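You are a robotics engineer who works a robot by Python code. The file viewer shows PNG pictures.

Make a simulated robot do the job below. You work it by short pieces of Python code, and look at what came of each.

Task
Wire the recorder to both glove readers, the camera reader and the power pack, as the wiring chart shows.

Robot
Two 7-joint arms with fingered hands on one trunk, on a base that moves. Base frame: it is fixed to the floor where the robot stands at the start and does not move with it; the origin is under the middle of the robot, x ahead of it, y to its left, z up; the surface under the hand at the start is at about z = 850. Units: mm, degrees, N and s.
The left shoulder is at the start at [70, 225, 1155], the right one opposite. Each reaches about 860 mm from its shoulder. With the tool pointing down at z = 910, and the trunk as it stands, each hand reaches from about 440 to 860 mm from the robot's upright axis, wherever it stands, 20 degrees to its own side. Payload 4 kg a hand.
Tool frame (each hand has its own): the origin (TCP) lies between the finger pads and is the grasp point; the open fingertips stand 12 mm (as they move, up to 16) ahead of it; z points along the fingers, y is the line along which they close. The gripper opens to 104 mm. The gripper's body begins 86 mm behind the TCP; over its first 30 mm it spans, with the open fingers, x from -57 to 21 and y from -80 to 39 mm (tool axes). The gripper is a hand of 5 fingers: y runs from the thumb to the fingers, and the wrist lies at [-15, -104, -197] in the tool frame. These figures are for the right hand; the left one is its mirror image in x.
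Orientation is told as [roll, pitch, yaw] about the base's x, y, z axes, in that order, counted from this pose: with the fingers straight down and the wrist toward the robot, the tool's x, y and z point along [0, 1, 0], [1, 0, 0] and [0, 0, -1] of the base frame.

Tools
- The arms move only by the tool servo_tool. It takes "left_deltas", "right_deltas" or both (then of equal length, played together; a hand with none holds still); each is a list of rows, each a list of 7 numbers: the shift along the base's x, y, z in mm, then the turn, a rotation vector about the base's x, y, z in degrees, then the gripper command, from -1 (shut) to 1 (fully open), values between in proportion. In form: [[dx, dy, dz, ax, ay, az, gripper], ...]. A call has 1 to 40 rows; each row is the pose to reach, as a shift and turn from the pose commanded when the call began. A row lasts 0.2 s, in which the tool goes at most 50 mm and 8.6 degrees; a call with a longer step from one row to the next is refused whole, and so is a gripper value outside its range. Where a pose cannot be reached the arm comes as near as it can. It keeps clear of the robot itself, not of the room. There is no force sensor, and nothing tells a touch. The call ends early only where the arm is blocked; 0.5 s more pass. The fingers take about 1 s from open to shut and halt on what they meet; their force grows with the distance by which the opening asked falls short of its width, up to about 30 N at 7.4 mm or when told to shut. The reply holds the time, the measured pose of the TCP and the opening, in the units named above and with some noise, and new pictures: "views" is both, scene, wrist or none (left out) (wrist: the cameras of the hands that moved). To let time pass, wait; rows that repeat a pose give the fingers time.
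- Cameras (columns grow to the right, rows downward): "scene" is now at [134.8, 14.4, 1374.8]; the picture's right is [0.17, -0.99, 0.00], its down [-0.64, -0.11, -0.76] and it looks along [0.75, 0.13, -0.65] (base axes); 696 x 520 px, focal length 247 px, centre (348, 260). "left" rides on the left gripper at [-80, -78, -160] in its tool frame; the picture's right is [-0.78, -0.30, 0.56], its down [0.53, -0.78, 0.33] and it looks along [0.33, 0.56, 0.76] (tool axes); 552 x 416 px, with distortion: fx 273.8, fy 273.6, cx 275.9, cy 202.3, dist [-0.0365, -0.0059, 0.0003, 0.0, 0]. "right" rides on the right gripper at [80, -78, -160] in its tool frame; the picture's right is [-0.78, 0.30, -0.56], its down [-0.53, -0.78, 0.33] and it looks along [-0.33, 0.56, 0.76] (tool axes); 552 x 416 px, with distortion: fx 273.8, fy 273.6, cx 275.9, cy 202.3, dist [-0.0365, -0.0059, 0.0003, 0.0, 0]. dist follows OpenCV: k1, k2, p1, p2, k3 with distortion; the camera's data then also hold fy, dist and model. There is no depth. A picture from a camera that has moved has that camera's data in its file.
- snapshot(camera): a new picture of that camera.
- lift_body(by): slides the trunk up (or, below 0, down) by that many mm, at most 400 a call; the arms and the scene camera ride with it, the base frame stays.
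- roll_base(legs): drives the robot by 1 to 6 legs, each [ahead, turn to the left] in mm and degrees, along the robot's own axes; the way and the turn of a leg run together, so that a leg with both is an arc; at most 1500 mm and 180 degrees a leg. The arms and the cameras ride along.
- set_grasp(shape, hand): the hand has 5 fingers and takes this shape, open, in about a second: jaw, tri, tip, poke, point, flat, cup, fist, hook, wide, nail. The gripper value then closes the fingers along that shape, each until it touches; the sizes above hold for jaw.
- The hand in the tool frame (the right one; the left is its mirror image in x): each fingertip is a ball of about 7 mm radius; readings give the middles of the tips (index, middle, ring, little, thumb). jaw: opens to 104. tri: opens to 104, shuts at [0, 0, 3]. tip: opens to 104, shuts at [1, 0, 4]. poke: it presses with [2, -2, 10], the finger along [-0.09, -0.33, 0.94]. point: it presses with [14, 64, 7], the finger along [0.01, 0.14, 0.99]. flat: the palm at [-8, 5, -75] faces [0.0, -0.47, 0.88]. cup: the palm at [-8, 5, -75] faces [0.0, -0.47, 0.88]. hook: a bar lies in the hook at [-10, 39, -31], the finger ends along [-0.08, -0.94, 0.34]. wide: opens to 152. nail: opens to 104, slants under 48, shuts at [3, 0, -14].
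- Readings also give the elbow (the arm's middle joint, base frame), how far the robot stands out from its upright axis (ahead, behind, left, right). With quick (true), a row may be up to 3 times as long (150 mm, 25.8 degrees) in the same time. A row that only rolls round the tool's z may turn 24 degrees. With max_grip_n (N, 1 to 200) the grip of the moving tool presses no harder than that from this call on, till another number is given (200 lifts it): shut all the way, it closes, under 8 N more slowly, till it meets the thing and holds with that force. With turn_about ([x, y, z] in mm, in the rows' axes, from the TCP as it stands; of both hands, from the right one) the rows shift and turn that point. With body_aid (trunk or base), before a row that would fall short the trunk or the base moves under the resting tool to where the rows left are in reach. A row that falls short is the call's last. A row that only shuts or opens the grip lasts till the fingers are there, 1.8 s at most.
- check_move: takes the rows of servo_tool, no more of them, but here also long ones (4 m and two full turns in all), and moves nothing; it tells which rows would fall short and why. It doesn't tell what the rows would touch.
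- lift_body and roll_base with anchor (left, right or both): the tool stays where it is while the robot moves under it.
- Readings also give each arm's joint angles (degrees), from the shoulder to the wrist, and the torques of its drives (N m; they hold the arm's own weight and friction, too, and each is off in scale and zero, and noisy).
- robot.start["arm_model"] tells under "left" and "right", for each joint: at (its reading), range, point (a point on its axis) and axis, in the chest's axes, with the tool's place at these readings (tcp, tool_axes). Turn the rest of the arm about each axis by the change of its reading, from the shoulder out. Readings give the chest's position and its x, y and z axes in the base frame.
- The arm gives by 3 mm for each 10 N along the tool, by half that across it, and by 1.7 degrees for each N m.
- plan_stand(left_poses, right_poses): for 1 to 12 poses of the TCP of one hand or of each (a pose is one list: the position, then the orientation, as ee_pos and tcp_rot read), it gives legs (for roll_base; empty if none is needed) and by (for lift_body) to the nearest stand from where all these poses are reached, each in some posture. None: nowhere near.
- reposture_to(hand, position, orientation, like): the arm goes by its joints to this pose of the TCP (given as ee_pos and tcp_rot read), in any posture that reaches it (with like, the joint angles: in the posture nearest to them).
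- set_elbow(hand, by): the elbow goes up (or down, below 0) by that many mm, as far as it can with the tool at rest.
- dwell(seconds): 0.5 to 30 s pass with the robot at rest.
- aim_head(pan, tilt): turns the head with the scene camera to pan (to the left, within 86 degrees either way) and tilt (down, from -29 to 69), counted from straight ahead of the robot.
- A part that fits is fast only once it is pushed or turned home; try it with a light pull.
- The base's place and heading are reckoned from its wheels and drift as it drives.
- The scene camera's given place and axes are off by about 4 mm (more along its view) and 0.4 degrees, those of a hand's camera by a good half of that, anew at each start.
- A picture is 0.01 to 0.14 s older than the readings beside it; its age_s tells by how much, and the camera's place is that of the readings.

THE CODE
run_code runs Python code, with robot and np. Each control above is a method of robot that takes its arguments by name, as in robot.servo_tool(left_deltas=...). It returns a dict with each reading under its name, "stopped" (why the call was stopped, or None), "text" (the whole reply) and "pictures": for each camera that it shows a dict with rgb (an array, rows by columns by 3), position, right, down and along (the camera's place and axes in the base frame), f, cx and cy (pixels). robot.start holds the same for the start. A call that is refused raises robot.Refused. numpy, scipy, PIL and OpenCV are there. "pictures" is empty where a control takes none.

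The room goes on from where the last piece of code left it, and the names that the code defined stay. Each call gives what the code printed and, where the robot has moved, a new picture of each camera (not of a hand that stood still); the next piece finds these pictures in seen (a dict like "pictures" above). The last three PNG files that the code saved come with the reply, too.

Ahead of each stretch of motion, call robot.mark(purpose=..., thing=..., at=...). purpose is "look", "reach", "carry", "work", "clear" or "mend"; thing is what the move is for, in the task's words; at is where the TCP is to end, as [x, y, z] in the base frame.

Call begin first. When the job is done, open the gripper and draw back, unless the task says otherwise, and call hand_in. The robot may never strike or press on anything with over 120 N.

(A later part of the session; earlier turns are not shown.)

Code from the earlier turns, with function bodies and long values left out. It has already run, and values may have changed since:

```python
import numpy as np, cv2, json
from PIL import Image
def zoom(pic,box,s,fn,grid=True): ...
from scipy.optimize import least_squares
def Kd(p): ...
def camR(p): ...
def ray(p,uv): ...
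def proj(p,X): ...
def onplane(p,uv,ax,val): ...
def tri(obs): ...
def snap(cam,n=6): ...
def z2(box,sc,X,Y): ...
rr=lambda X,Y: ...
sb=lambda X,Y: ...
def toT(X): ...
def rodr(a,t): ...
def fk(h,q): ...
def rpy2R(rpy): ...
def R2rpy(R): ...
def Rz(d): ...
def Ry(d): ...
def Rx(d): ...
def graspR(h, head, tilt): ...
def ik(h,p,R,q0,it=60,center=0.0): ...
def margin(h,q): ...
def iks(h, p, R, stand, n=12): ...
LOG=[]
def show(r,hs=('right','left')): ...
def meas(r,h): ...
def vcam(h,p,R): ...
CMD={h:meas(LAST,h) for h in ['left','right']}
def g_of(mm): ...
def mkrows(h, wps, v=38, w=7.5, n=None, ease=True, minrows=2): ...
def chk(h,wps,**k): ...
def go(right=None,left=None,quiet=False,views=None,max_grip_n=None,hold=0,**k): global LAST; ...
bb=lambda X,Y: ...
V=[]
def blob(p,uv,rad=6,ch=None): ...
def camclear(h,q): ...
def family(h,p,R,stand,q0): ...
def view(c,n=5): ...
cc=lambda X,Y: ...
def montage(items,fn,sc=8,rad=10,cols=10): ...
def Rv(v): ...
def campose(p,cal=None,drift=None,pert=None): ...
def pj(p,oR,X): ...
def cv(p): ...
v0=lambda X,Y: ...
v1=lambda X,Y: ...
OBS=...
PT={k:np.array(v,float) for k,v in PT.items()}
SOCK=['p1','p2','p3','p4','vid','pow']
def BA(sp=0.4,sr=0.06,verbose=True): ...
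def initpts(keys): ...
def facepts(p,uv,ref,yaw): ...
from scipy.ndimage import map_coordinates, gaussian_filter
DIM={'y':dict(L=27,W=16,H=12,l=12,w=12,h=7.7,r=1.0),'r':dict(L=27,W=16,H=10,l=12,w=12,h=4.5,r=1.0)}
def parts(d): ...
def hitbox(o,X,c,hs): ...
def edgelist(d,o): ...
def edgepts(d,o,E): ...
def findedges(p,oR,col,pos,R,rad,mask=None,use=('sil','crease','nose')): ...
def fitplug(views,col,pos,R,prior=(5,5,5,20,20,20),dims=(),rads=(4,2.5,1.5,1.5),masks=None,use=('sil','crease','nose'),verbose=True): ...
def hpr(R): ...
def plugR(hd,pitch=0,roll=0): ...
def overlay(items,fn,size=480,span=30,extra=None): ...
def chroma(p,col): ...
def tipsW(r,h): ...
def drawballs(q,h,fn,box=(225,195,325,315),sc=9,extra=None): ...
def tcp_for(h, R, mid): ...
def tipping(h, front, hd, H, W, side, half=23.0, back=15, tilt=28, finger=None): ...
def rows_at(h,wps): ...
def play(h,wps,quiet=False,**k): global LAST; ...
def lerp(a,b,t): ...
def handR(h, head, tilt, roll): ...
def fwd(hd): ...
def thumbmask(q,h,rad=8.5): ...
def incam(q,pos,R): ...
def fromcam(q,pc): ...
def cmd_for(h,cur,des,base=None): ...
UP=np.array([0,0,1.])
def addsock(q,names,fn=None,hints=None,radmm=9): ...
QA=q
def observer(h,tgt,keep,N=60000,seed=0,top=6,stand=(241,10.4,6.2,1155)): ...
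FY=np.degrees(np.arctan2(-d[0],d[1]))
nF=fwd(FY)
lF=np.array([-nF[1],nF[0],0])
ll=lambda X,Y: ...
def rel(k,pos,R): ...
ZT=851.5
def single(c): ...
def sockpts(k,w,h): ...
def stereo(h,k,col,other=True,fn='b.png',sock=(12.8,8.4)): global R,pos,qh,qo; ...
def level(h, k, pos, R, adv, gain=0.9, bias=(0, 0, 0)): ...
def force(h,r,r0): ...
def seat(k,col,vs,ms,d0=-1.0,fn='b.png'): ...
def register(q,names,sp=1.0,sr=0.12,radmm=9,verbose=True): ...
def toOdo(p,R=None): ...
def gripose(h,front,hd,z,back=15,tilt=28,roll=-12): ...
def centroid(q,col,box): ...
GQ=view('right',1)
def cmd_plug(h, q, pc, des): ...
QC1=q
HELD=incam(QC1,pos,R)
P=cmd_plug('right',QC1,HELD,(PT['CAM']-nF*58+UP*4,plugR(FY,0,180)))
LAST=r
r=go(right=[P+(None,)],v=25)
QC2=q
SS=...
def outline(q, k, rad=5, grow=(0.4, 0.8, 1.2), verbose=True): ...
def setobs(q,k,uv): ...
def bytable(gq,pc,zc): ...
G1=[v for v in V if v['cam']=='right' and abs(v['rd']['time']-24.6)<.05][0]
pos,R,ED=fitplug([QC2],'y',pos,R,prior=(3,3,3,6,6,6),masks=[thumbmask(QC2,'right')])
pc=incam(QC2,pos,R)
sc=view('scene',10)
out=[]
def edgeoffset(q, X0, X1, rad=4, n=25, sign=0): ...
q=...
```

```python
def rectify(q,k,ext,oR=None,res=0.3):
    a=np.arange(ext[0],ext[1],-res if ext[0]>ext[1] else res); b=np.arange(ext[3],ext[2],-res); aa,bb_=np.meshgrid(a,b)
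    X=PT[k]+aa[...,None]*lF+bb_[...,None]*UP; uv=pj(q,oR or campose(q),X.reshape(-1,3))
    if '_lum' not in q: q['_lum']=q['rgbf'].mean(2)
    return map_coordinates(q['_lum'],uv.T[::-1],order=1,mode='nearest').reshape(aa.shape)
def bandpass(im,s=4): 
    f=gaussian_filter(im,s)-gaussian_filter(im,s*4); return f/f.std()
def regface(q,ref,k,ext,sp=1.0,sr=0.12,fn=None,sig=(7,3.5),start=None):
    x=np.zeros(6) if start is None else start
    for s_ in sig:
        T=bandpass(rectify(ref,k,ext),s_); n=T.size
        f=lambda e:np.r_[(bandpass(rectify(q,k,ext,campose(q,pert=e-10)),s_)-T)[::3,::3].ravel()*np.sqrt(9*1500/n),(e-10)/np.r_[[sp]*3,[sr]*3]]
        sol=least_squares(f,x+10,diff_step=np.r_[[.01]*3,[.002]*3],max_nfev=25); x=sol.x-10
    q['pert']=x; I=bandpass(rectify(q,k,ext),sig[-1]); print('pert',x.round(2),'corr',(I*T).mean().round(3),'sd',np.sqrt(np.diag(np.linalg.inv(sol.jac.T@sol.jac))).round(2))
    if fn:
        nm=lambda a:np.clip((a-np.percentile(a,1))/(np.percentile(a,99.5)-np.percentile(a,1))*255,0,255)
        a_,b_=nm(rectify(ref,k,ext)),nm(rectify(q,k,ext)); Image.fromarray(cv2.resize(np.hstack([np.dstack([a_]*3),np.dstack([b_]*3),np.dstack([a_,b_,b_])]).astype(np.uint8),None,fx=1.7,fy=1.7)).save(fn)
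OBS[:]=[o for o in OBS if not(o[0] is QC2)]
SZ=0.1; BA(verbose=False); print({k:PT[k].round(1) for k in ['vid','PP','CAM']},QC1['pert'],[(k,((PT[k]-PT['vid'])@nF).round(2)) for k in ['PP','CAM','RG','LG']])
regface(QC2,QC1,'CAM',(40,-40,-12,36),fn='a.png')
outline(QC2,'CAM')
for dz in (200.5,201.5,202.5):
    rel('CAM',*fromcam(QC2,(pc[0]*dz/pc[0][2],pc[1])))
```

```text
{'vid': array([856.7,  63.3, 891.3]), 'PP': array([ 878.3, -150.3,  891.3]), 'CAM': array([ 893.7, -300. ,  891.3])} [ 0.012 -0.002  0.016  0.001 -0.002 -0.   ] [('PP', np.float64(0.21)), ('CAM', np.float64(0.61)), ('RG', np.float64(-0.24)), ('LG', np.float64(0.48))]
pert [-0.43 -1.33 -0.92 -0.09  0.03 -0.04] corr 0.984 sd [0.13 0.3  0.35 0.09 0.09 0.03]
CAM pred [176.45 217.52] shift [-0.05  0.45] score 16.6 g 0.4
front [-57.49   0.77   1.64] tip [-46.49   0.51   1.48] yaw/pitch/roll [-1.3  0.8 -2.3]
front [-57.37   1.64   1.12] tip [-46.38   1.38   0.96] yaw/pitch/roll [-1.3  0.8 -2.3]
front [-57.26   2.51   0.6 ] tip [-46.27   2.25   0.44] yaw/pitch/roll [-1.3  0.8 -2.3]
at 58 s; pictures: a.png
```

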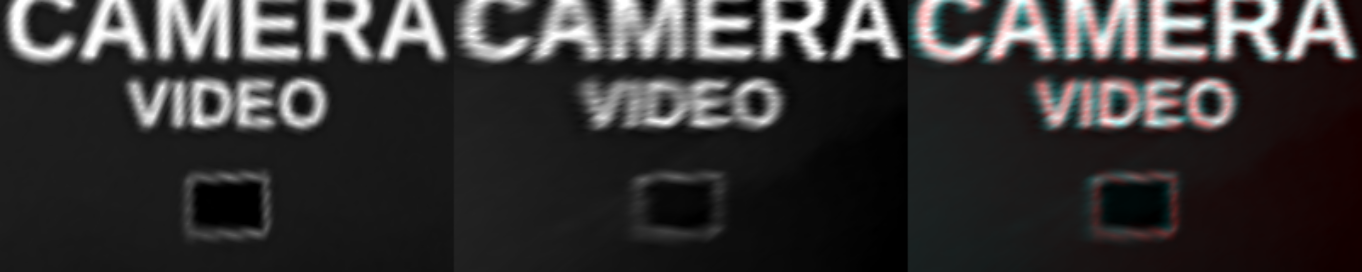

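```python
HELD=(pc[0]*201.7/pc[0][2],pc[1]); FREE=LAST
def aim(h,q,k,d,lat=0,up=0,pitch=1.5,yaw=0):
    cur=fromcam(q,HELD); Rd=plugR(FY+yaw,pitch,180*np.round(hpr(cur[1])[2]/180))
    tip=PT[k]+nF*(d+11)+lF*lat+UP*up
    return cmd_plug(h,q,HELD,(tip-Rd[:,0]*11,Rd))+(None,)
seq=[aim('right',QC2,'CAM',d,up=0.4) for d in (-45,-28,-19,-15,-12,-9.5,-7)]
robot.mark(purpose='work',thing='yellow plug into the camera reader socket',at=aim('right',QC2,'CAM',0)[0].tolist())
r=play('right',seq,max_grip_n=30); print(force('right',LAST,FREE),r['stands out'])
o=stereo('right','CAM','y',other=False)
sc=view('scene'); zoom(sc,(510,285,580,345),12,'a.png')
```

```text
right t 59.7 pos [ 865.4 -309.8  893.1] err [-1.5 -0.9  0.4] [-0.04  0.37  0.24] gap 8.2 q [  95   68 -126   71  -20   51 -100] elb [ 508 -489 1158] tips [1.0, 10.4, 3.7] [1.2, -12.1, 1.2] tq [14.85, -2.15, 7.29, -0.38, 1.17, -0.62, -0.09]
[-0.  -3.6  5.3] [598.0, 270.0, 594.0, 610.0]
rigid: front [-8.04  1.04  1.43] tip [2.95 1.09 1.07] yaw/pitch/roll [0.3 1.8 0.3]
fit [ 884.77 -300.6   892.9 ] hd/pitch/roll [   8.     2.8 -179.8] n [67] med 0.24 sd [0.18 1.34 0.73 1.2  1.13 1.62] {}
seen: front [-8.99  0.26  1.56] tip [1.99 0.7  1.02] yaw/pitch/roll [2.3 2.8 0.2]
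at 60 s; pictures: scene, right, b.png, a.png
```

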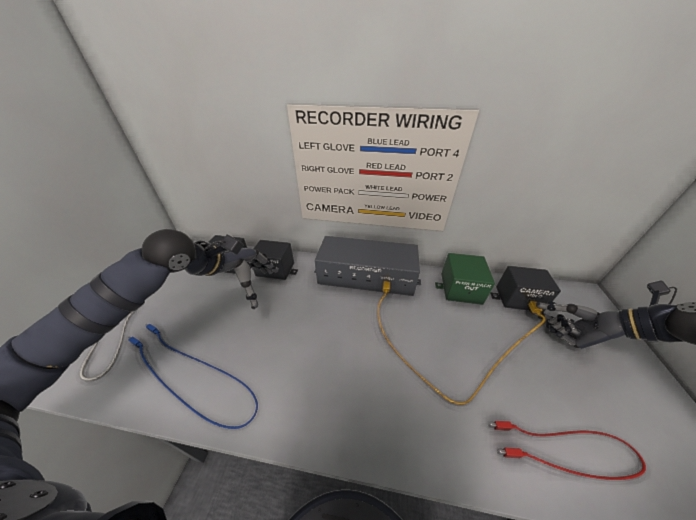

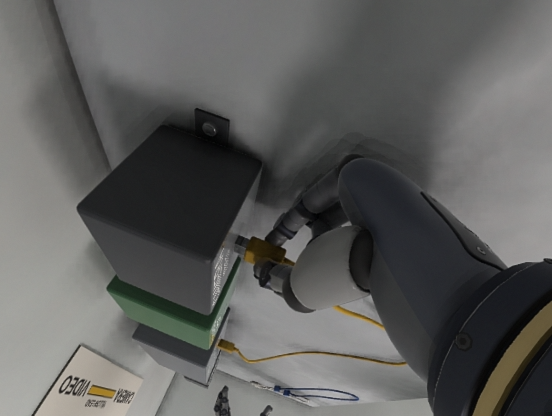

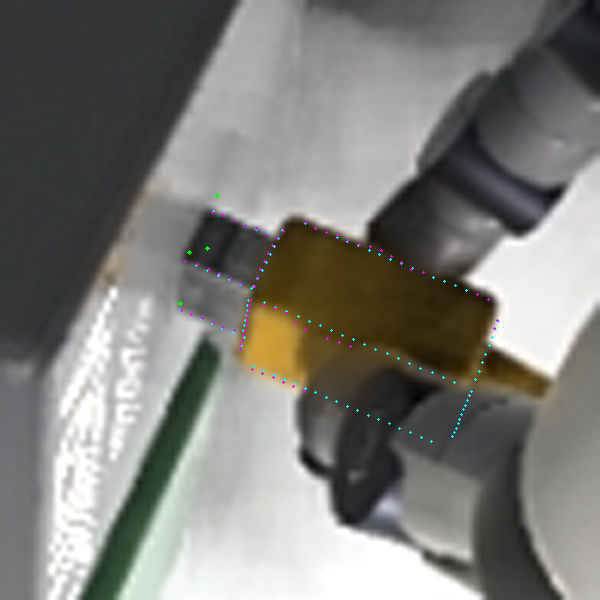

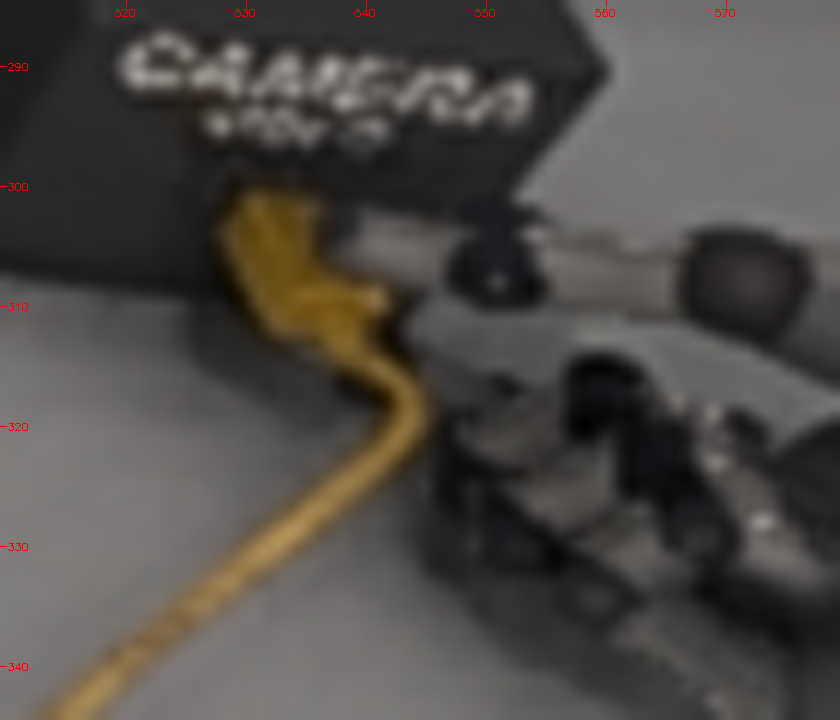

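```python
p0,Rc=CMD['right']; F0=LAST
r=play('right',[(p0+nF*d+lF*d*0.1+UP*d*0.03,Rc,None) for d in (2.5,5,7.5,10,12.5,14.5,15.5)]); print(force('right',LAST,F0))
qh=view('right',4); p1,R1=fromcam(qh,HELD); rel('CAM',p1,R1)
zoom(qh,(220,215,310,295),10,'a.png')
sc=view('scene'); zoom(sc,(510,285,580,345),12,'b.png')
```

```text
right t 61.4 pos [ 872.9 -311.   892.2] err [-9.3 -5.2 -1. ] [-0.05  0.82  0.42] gap 6.5 q [  94   65 -125   68  -19   53 -100] elb [ 518 -482 1152] tips [0.5, 12.3, 4.4] [-2.6, -9.2, 1.0] tq [19.03, -6.18, 11.36, -1.91, 2.57, -3.32, 0.21]
[16.3  3.  -0.3]
front [-1.21 -0.77  0.54] tip [ 9.78 -0.67  0.09] yaw/pitch/roll [0.5 2.3 0.2]
at 61 s; pictures: scene, right, a.png, b.png
```

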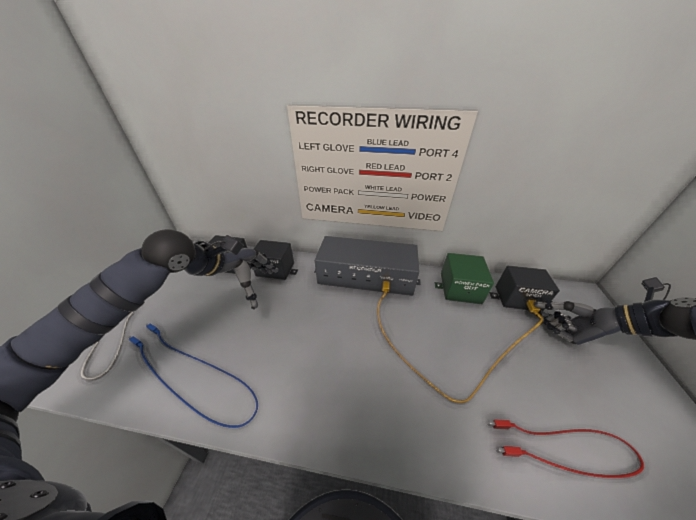

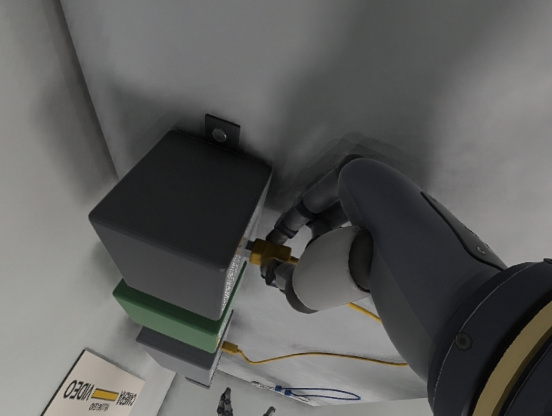

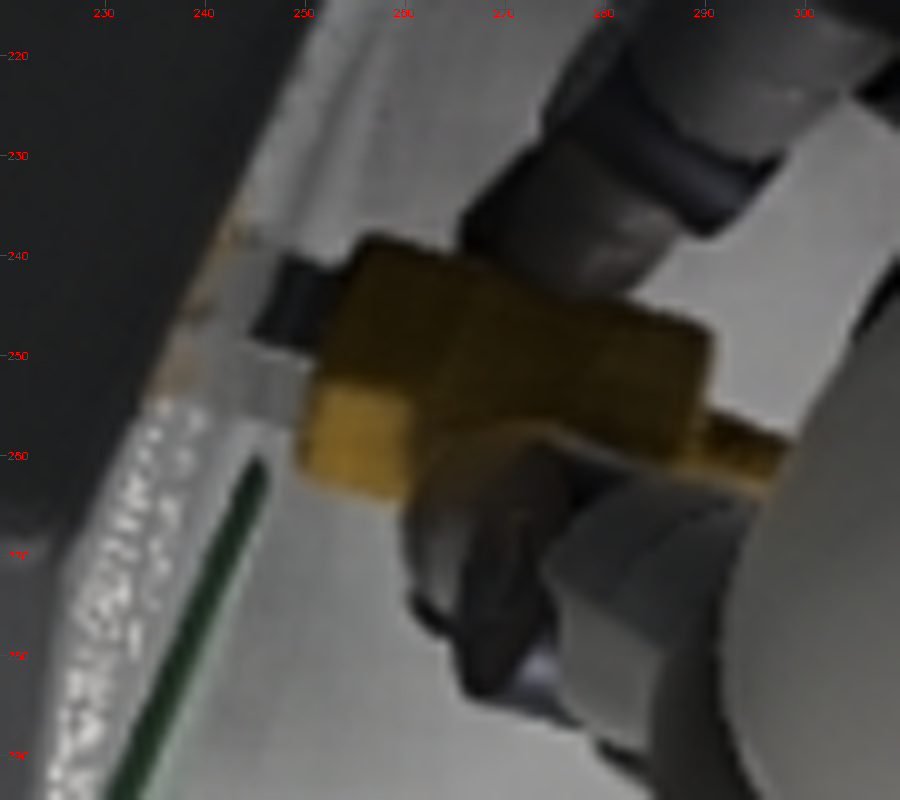

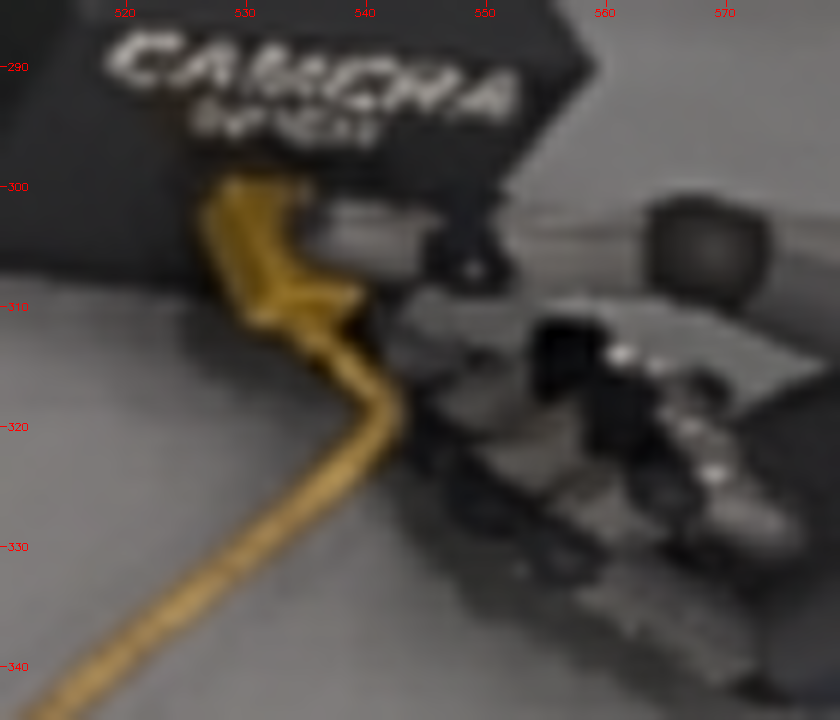

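```python
def mono(q,h,k,col,d0,pitches=(-6,-2,2),fn='b.png',lat=0,up=0):
    best=None
    for pt in pitches:
        ps,Rr,ED=fitplug([q],col,PT[k]+nF*d0+lF*lat+UP*up,plugR(FY,pt,180),prior=(3,.7,2,3,4,3),masks=[thumbmask(q,h)],rads=(3.5,2.5,1.5,1.5),verbose=False)
        o=Rr.T@(campose(q)[0]-ps); X,_,_=edgepts(DIM[col],o,[e[0] for e in ED[0]]); uv=pj(q,campose(q),X@Rr.T+ps)
        s_=np.exp(-(((uv-np.array([e[1] for e in ED[0]]))*np.array([e[2] for e in ED[0]])).sum(1)/.5)**2).sum()
        if best is None or s_>best[0]: best=(s_,ps,Rr,ED)
    print('score',round(best[0]),end=' '); rel(k,best[1],best[2]); overlay([(q,col,best[1],best[2],best[3][0])],fn,size=600,span=30); return best[1],best[2]
pos,R=mono(qh,'right','CAM','y',-5)
print(tipsW(LAST,'right')[[0,4]]-PT['CAM'], LAST['chest axes'])
```

```text
score 41 front [-5.98  0.02  0.25] tip [4.98 0.53 1.02] yaw/pitch/roll [ 2.6 -4.   0.5]
[[-18.66   -8.254 -11.724]
 [-23.147  -8.349   9.8  ]] [[0.9943, 0.1069, 0.003], [-0.1069, 0.9943, 0.0006], [-0.003, -0.0009, 1.0]]
at 61 s; pictures: b.png
```

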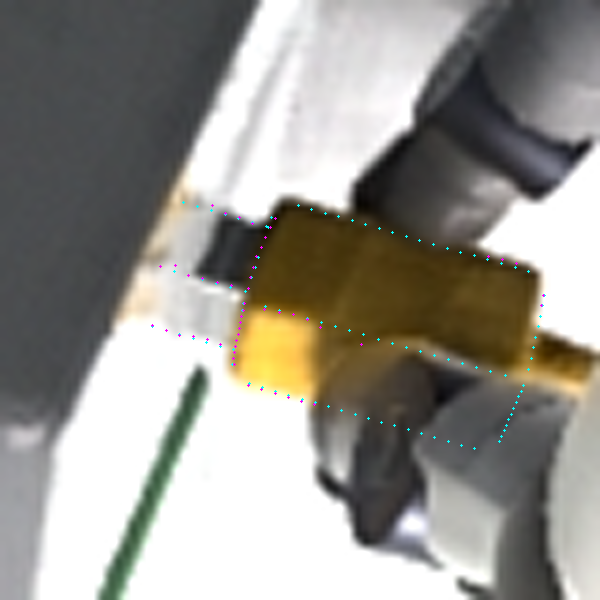

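```python
p0,Rc=CMD['right']; c=UP*2.3+lF*2.3
r=play('right',[(p0+c*.6,Rc,None),(p0+c,Rc,None),(p0+c+nF*1.5,Rc,None),(p0+c+nF*3,Rc,None),(p0+c+nF*4,Rc,None)]); print(force('right',LAST,F0))
qh=view('right',4); pos,R=mono(qh,'right','CAM','y',-2)
zoom(qh,(220,215,310,295),10,'a.png')
```

```text
right t 62.5 pos [ 877.4 -308.6  893.8] err [-8.5 -5.5 -1.7] [-0.19  1.03  0.3 ] gap 7.0 q [  94   65 -124   67  -19   53 -100] elb [ 518 -482 1153] tips [0.0, 12.7, 4.2] [-5.3, -7.7, 0.7] tq [19.75, -6.26, 12.09, -1.92, 2.74, -3.31, 0.08]
[16.   3.1  1.4]
score 32 front [-3.57  0.07  0.4 ] tip [7.4  0.52 1.03] yaw/pitch/roll [ 2.4 -3.3  0.2]
at 63 s; pictures: scene, right, b.png, a.png
```

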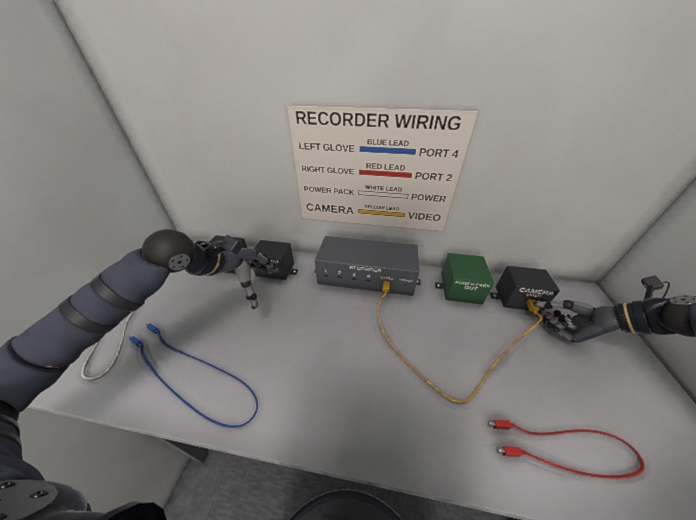

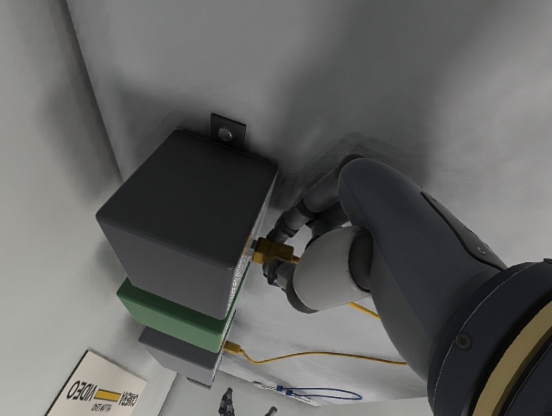

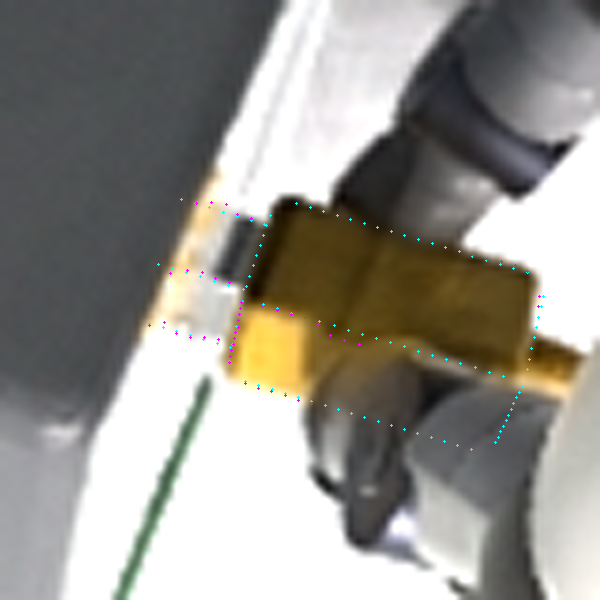

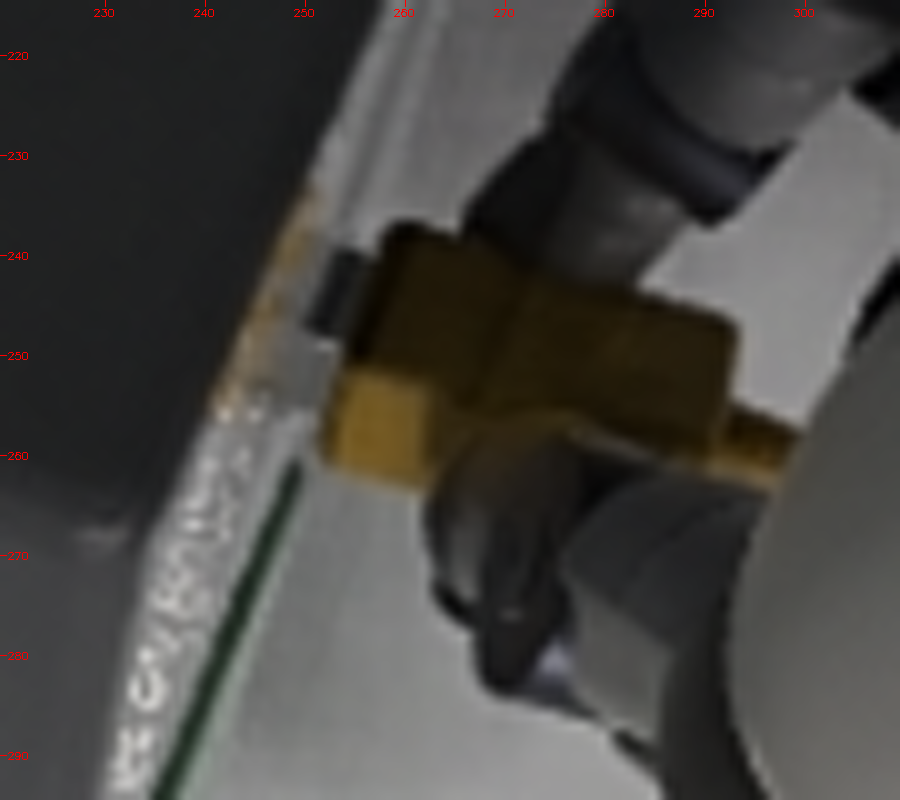

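```python
p0,Rc=CMD['right']; c=UP*2.2+lF*1.2
r=play('right',[(p0+c*.6,Rc,None),(p0+c+nF*1,Rc,None),(p0+c+nF*2.5,Rc,None),(p0+c+nF*4,Rc,None),(p0+c+nF*5,Rc,None)]); print(force('right',LAST,F0))
qh=view('right',4); pos,R=mono(qh,'right','CAM','y',-1)
zoom(qh,(220,215,310,295),10,'a.png')
```

```text
right t 63.7 pos [ 879.6 -308.   894. ] err [-11.2  -6.6  -3.7] [-0.03  1.24  0.6 ] gap 6.9 q [  94   64 -124   66  -19   54  -99] elb [ 525 -476 1151] tips [-0.6, 13.7, 5.0] [-6.9, -6.9, 0.1] tq [20.8, -8.06, 13.33, -1.89, 3.09, -3.86, 0.09]
[20.   5.1  1.3]
score 30 front [-3.94  0.28 -0.94] tip [ 7.05  0.37 -1.31] yaw/pitch/roll [0.5 1.9 0. ]
at 64 s; pictures: scene, b.png, a.png
```

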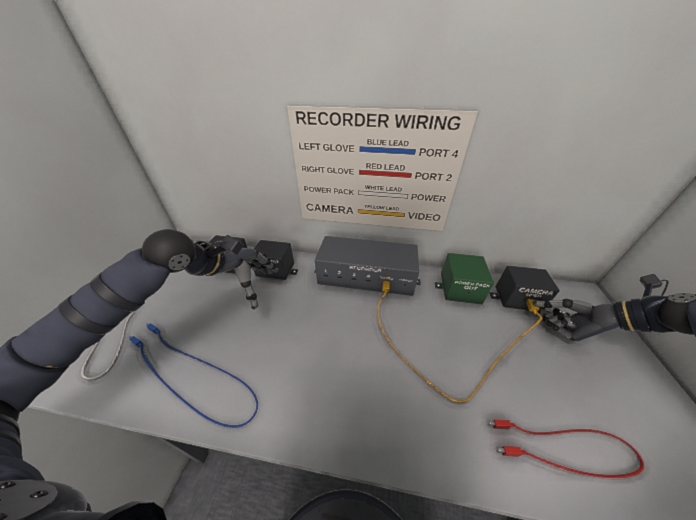

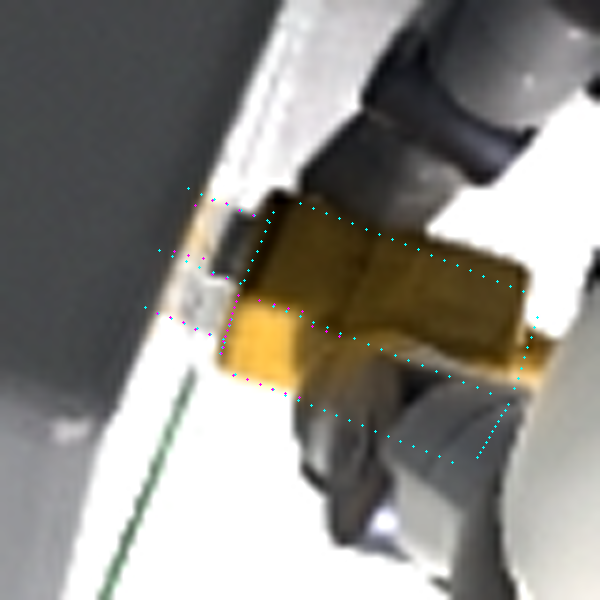

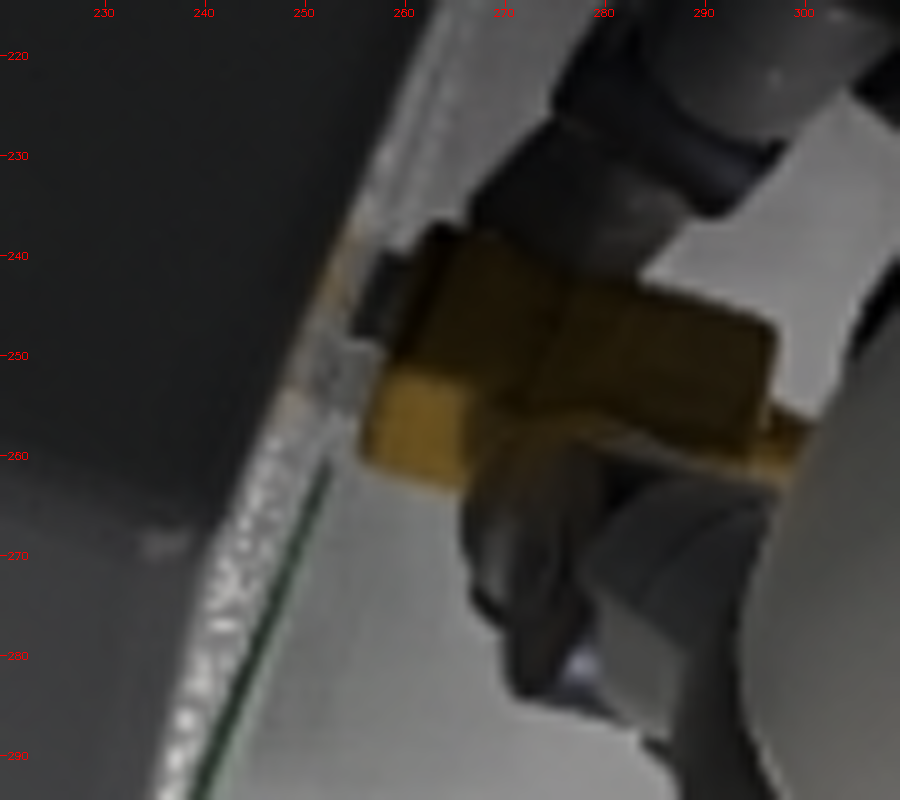

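```python
robot.mark(purpose='mend',thing='yellow plug in the camera reader socket (grip anew to press it home)',at=(PT['CAM']-nF*22).tolist())
def sideR(h,tilt,roll,pitch=0,yaw=0): return Rz(FY+yaw)@Ry(pitch)@handR(h,0,tilt,roll)
Rn=sideR('right',40,84,7)
Gn=toOdo(tcp_for('right',Rn,PT['CAM']-nF*21.5+UP*0.5),Rn)
p0,Rc=CMD['right']; print(Gn[0]-p0)
U=(p0-nF*12.5-lF*4-UP*4,Rc,None)
chk('right',[U,Gn+(None,)])
r=play('right',[lerp(CMD['right'],U,.5),U,U[:2]+(g_of(24),),lerp(U,Gn,.33)[:2]+(g_of(24),),lerp(U,Gn,.66)[:2]+(g_of(24),),Gn+(g_of(24),)]); print(r['stands out'])
qh=view('right',4); pos,R=mono(qh,'right','CAM','y',-3)
drawballs(qh,'right','a.png'); F=np.array([nF,lF,UP]); print((tipsW(LAST,'right')[[0,4]]-PT['CAM'])@F.T)
```

```text
[-20.898  -3.829  -5.238]
5 rows: every row is in reach
right fingertips at the last pose, as now bent (base frame): [[872.0, -303.0, 878.0], [831.0, -348.0, 904.0], [814.0, -345.0, 908.0], [802.0, -342.0, 911.0], [866.0, -300.0, 900.0]]
right t 66.1 pos [ 870.1 -306.7  893.4] err [ 0.2 -1.5  1. ] [ 0.33 -0.1  -0.39] gap 24.0 q [  98   72 -124   83  -36   39  -72] elb [ 484 -499 1160] tips [0.3, 20.6, 3.6] [0.2, -19.5, 2.9] tq [12.27, -1.96, 6.77, 0.68, 0.59, -0.2, -0.22]
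[608.0, 270.0, 594.0, 599.0]
score 66 front [-4.26 -1.3   0.18] tip [ 6.72 -1.45  0.8 ] yaw/pitch/roll [-0.8 -3.2  0.2]
[[-24.141  -3.823 -18.844]
 [-19.865  -0.354  20.882]]
at 66 s; pictures: scene, right, b.png, a.png
```

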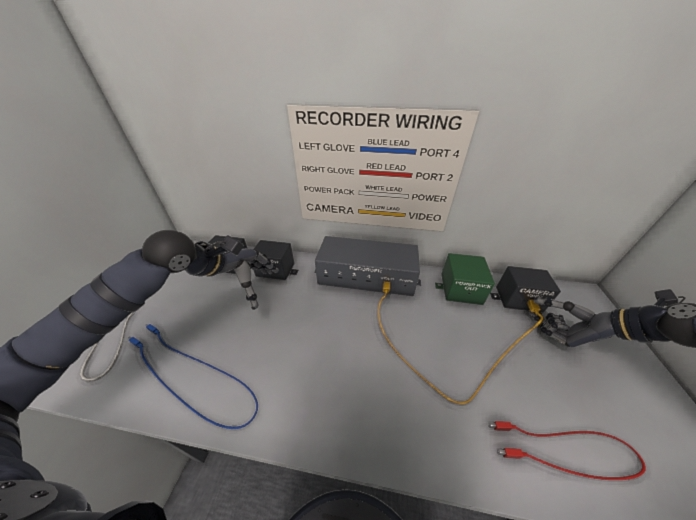

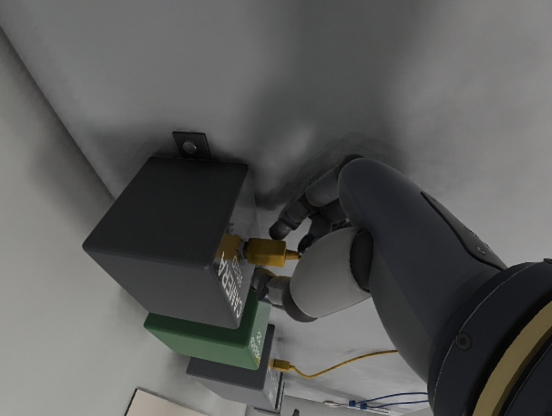

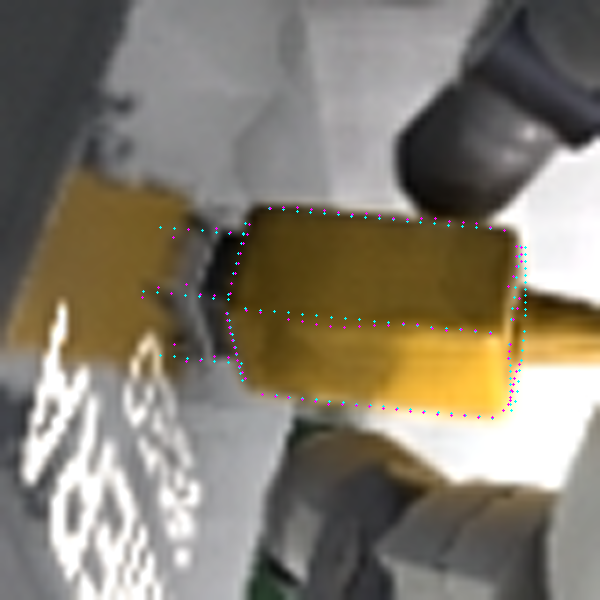

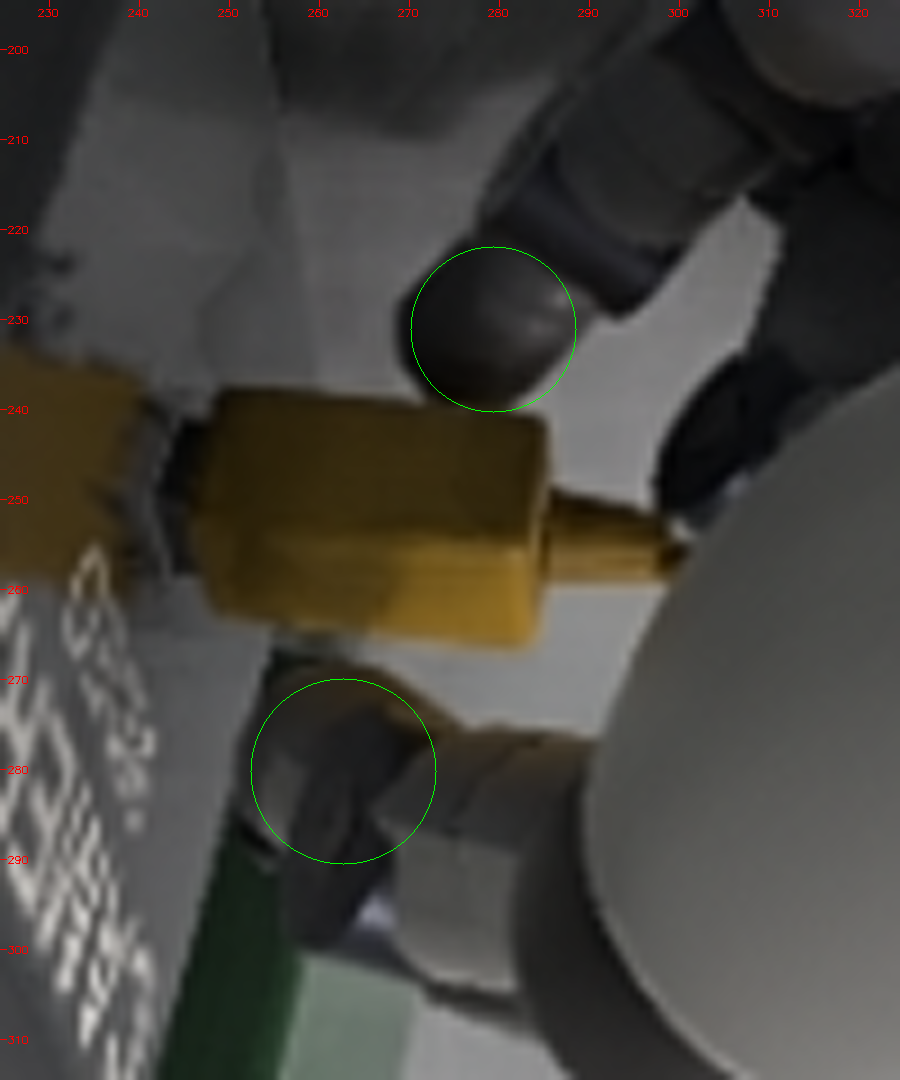

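```python
p0,Rc=CMD['right']; p0=p0+lF*1.2
r=play('right',[(p0,Rc,g_of(20)),(p0,Rc,-1.0)],max_grip_n=200); F0=LAST
robot.mark(purpose='work',thing='yellow plug into the camera reader socket',at=(p0+nF*4).tolist())
r=play('right',[(p0+nF*d+lF*d*0.25+UP*d*0.22,Rc,None) for d in (3,6,9,11.5,13.5,15)]); print(force('right',LAST,F0))
qh=view('right',4); pos,R=mono(qh,'right','CAM','y',-1)
zoom(qh,(220,215,310,295),10,'a.png')
```

```text
right t 67.9 pos [ 871.7 -304.8  893.9] err [ 1.9 -0.8  1.5] [-0.08 -0.1  -0.27] gap 12.0 q [  99   72 -125   83  -36   39  -71] elb [ 487 -501 1163] tips [2.2, 13.8, 3.6] [-0.8, -8.0, 2.1] tq [11.19, -0.94, 4.84, 2.11, 0.12, 0.39, -0.18]
right t 69.3 pos [ 876.6 -303.5  893.1] err [-7.7 -4.7 -2.6] [-0.12  0.44  0.1 ] gap 11.5 q [  98   70 -124   81  -36   40  -71] elb [ 497 -495 1164] tips [1.6, 14.2, 3.5] [-3.2, -8.0, 1.1] tq [15.43, -6.06, 9.92, -0.3, 1.04, -2.55, -0.06]
[18.4  4.  -0.2]
score 47 front [-1.49 -0.1  -0.96] tip [ 9.5   0.14 -0.46] yaw/pitch/roll [ 1.2 -2.6 -1.8]
at 69 s; pictures: scene, right, b.png, a.png
```

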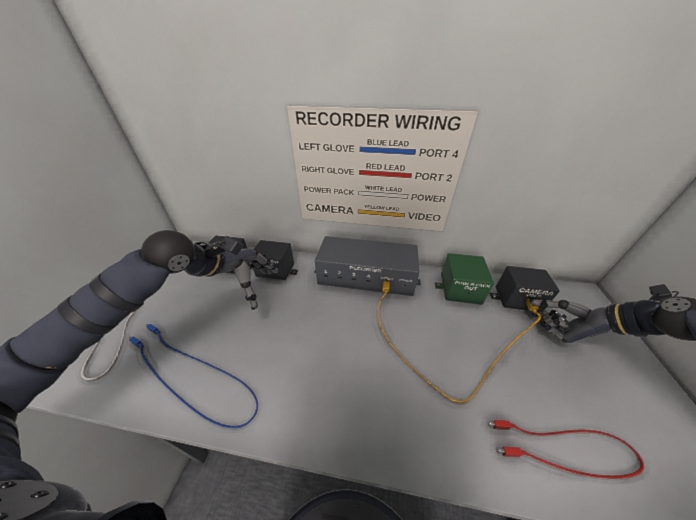

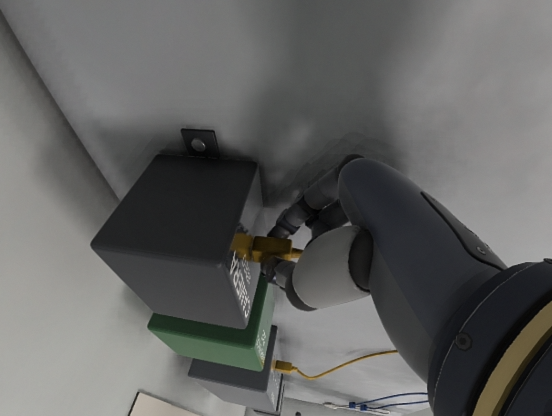

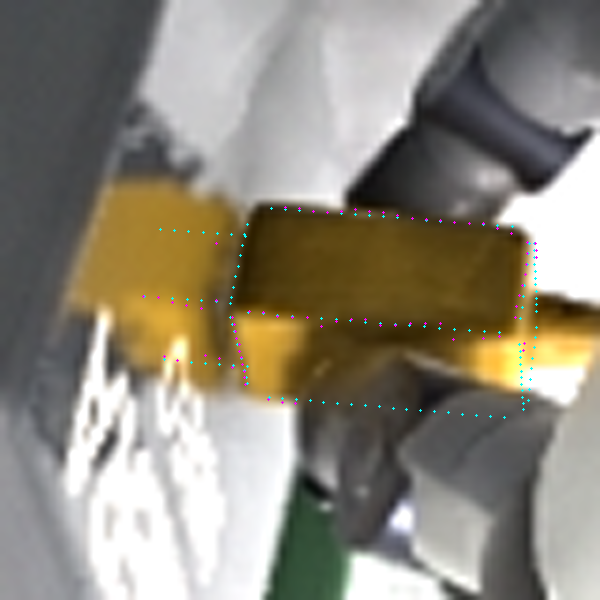

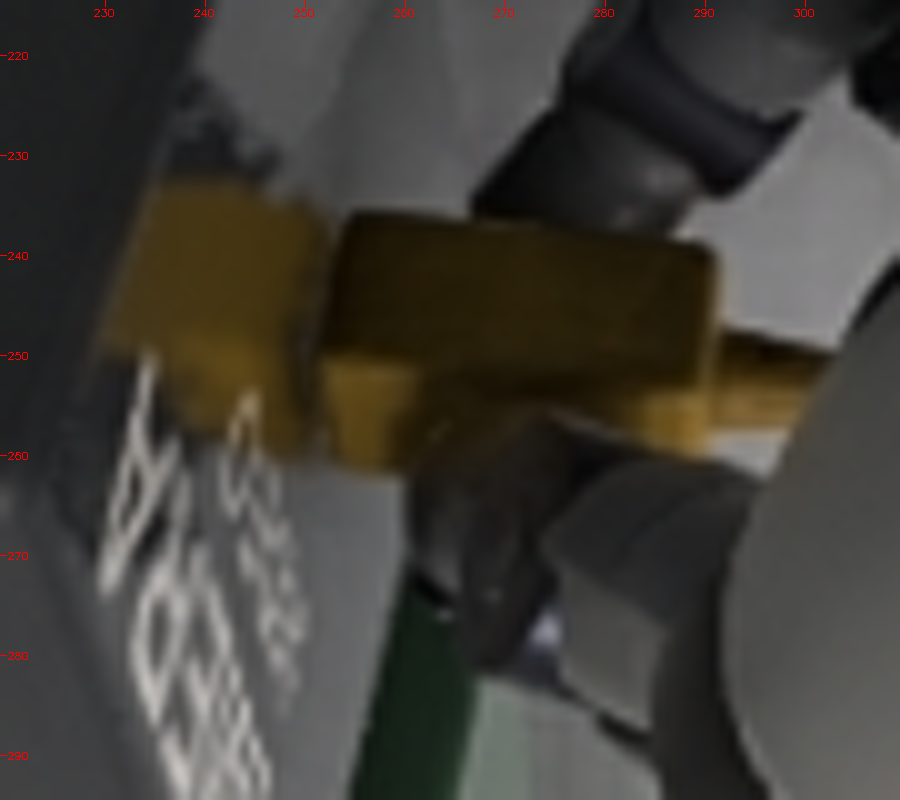

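```python
p0,Rc=CMD['right']
r=play('right',[(p0+nF*d+lF*d*0.3+UP*min(d,2)*1.1,Rc,None) for d in (1,2.5,4)]); print(force('right',LAST,F0))
qh=view('right',4); pos,R=mono(qh,'right','CAM','y',-1)
zoom(qh,(220,215,310,295),10,'a.png')
```

```text
right t 70.5 pos [ 878.7 -303.3  896. ] err [-9.5 -6.1 -1.9] [-0.22  0.76  0.19] gap 11.4 q [  98   70 -124   81  -36   41  -71] elb [ 497 -492 1160] tips [-0.1, 14.3, 3.0] [-4.2, -7.0, 1.0] tq [17.24, -8.13, 11.81, 0.14, 1.54, -3.07, -0.13]
[22.1  6.8  1.5]
score 42 front [-0.77 -0.1   0.72] tip [10.21  0.44  1.21] yaw/pitch/roll [ 2.8 -2.5 -1.4]
at 70 s; pictures: scene, b.png, a.png
```

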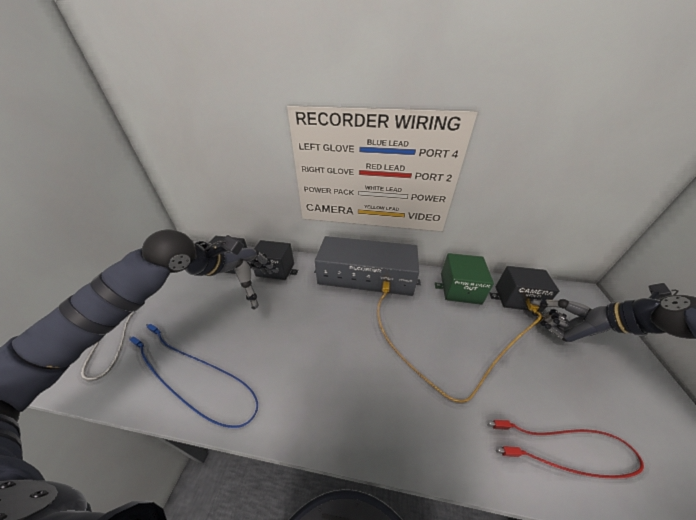

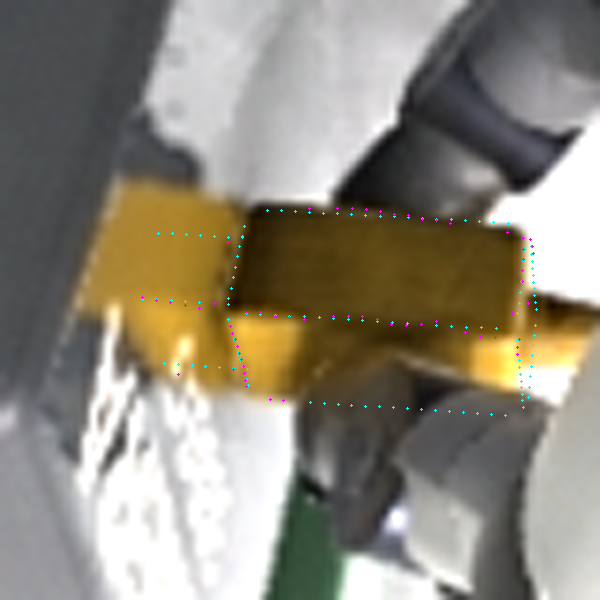

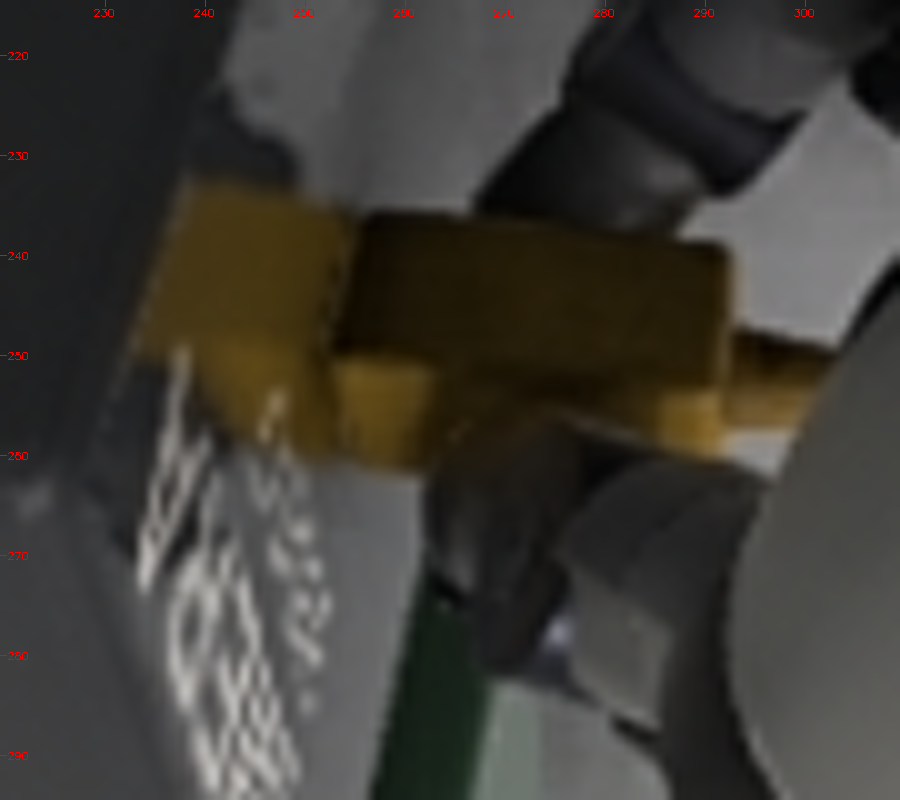

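```python
p0,Rc=CMD['right']; back=-nF*17.5-lF*5-UP*4.5
r=play('right',[(p0+nF*1.5+lF*.4,Rc,None),(p0+nF*1.5+lF*.4,Rc,None)]+[(p0+back*t,Rc,None) for t in (.3,.6,.85,1)]); print(force('right',LAST,LOG[-5][1]),force('right',LAST,F0))
qh=view('right',4); pos,R=mono(qh,'right','CAM','y',-1)
zoom(qh,(220,215,310,295),10,'a.png')
```

```text
right t 72.0 pos [ 875.6 -304.3  896. ] err [ 4.3 -0.4  2.6] [-0.09 -0.11 -0.07] gap 11.4 q [  98   72 -123   83  -36   39  -71] elb [ 488 -498 1157] tips [0.9, 13.8, 3.1] [-2.3, -7.9, 1.0] tq [9.59, 0.27, 4.29, 2.29, 0.09, 1.08, -0.38]
[-7.8 -1.  -0.9] [-5.  -0.8  1.2]
score 45 front [-2.32  0.35  1.15] tip [8.65 0.48 1.94] yaw/pitch/roll [ 0.7 -4.1 -1.9]
at 72 s; pictures: scene, right, b.png, a.png
```

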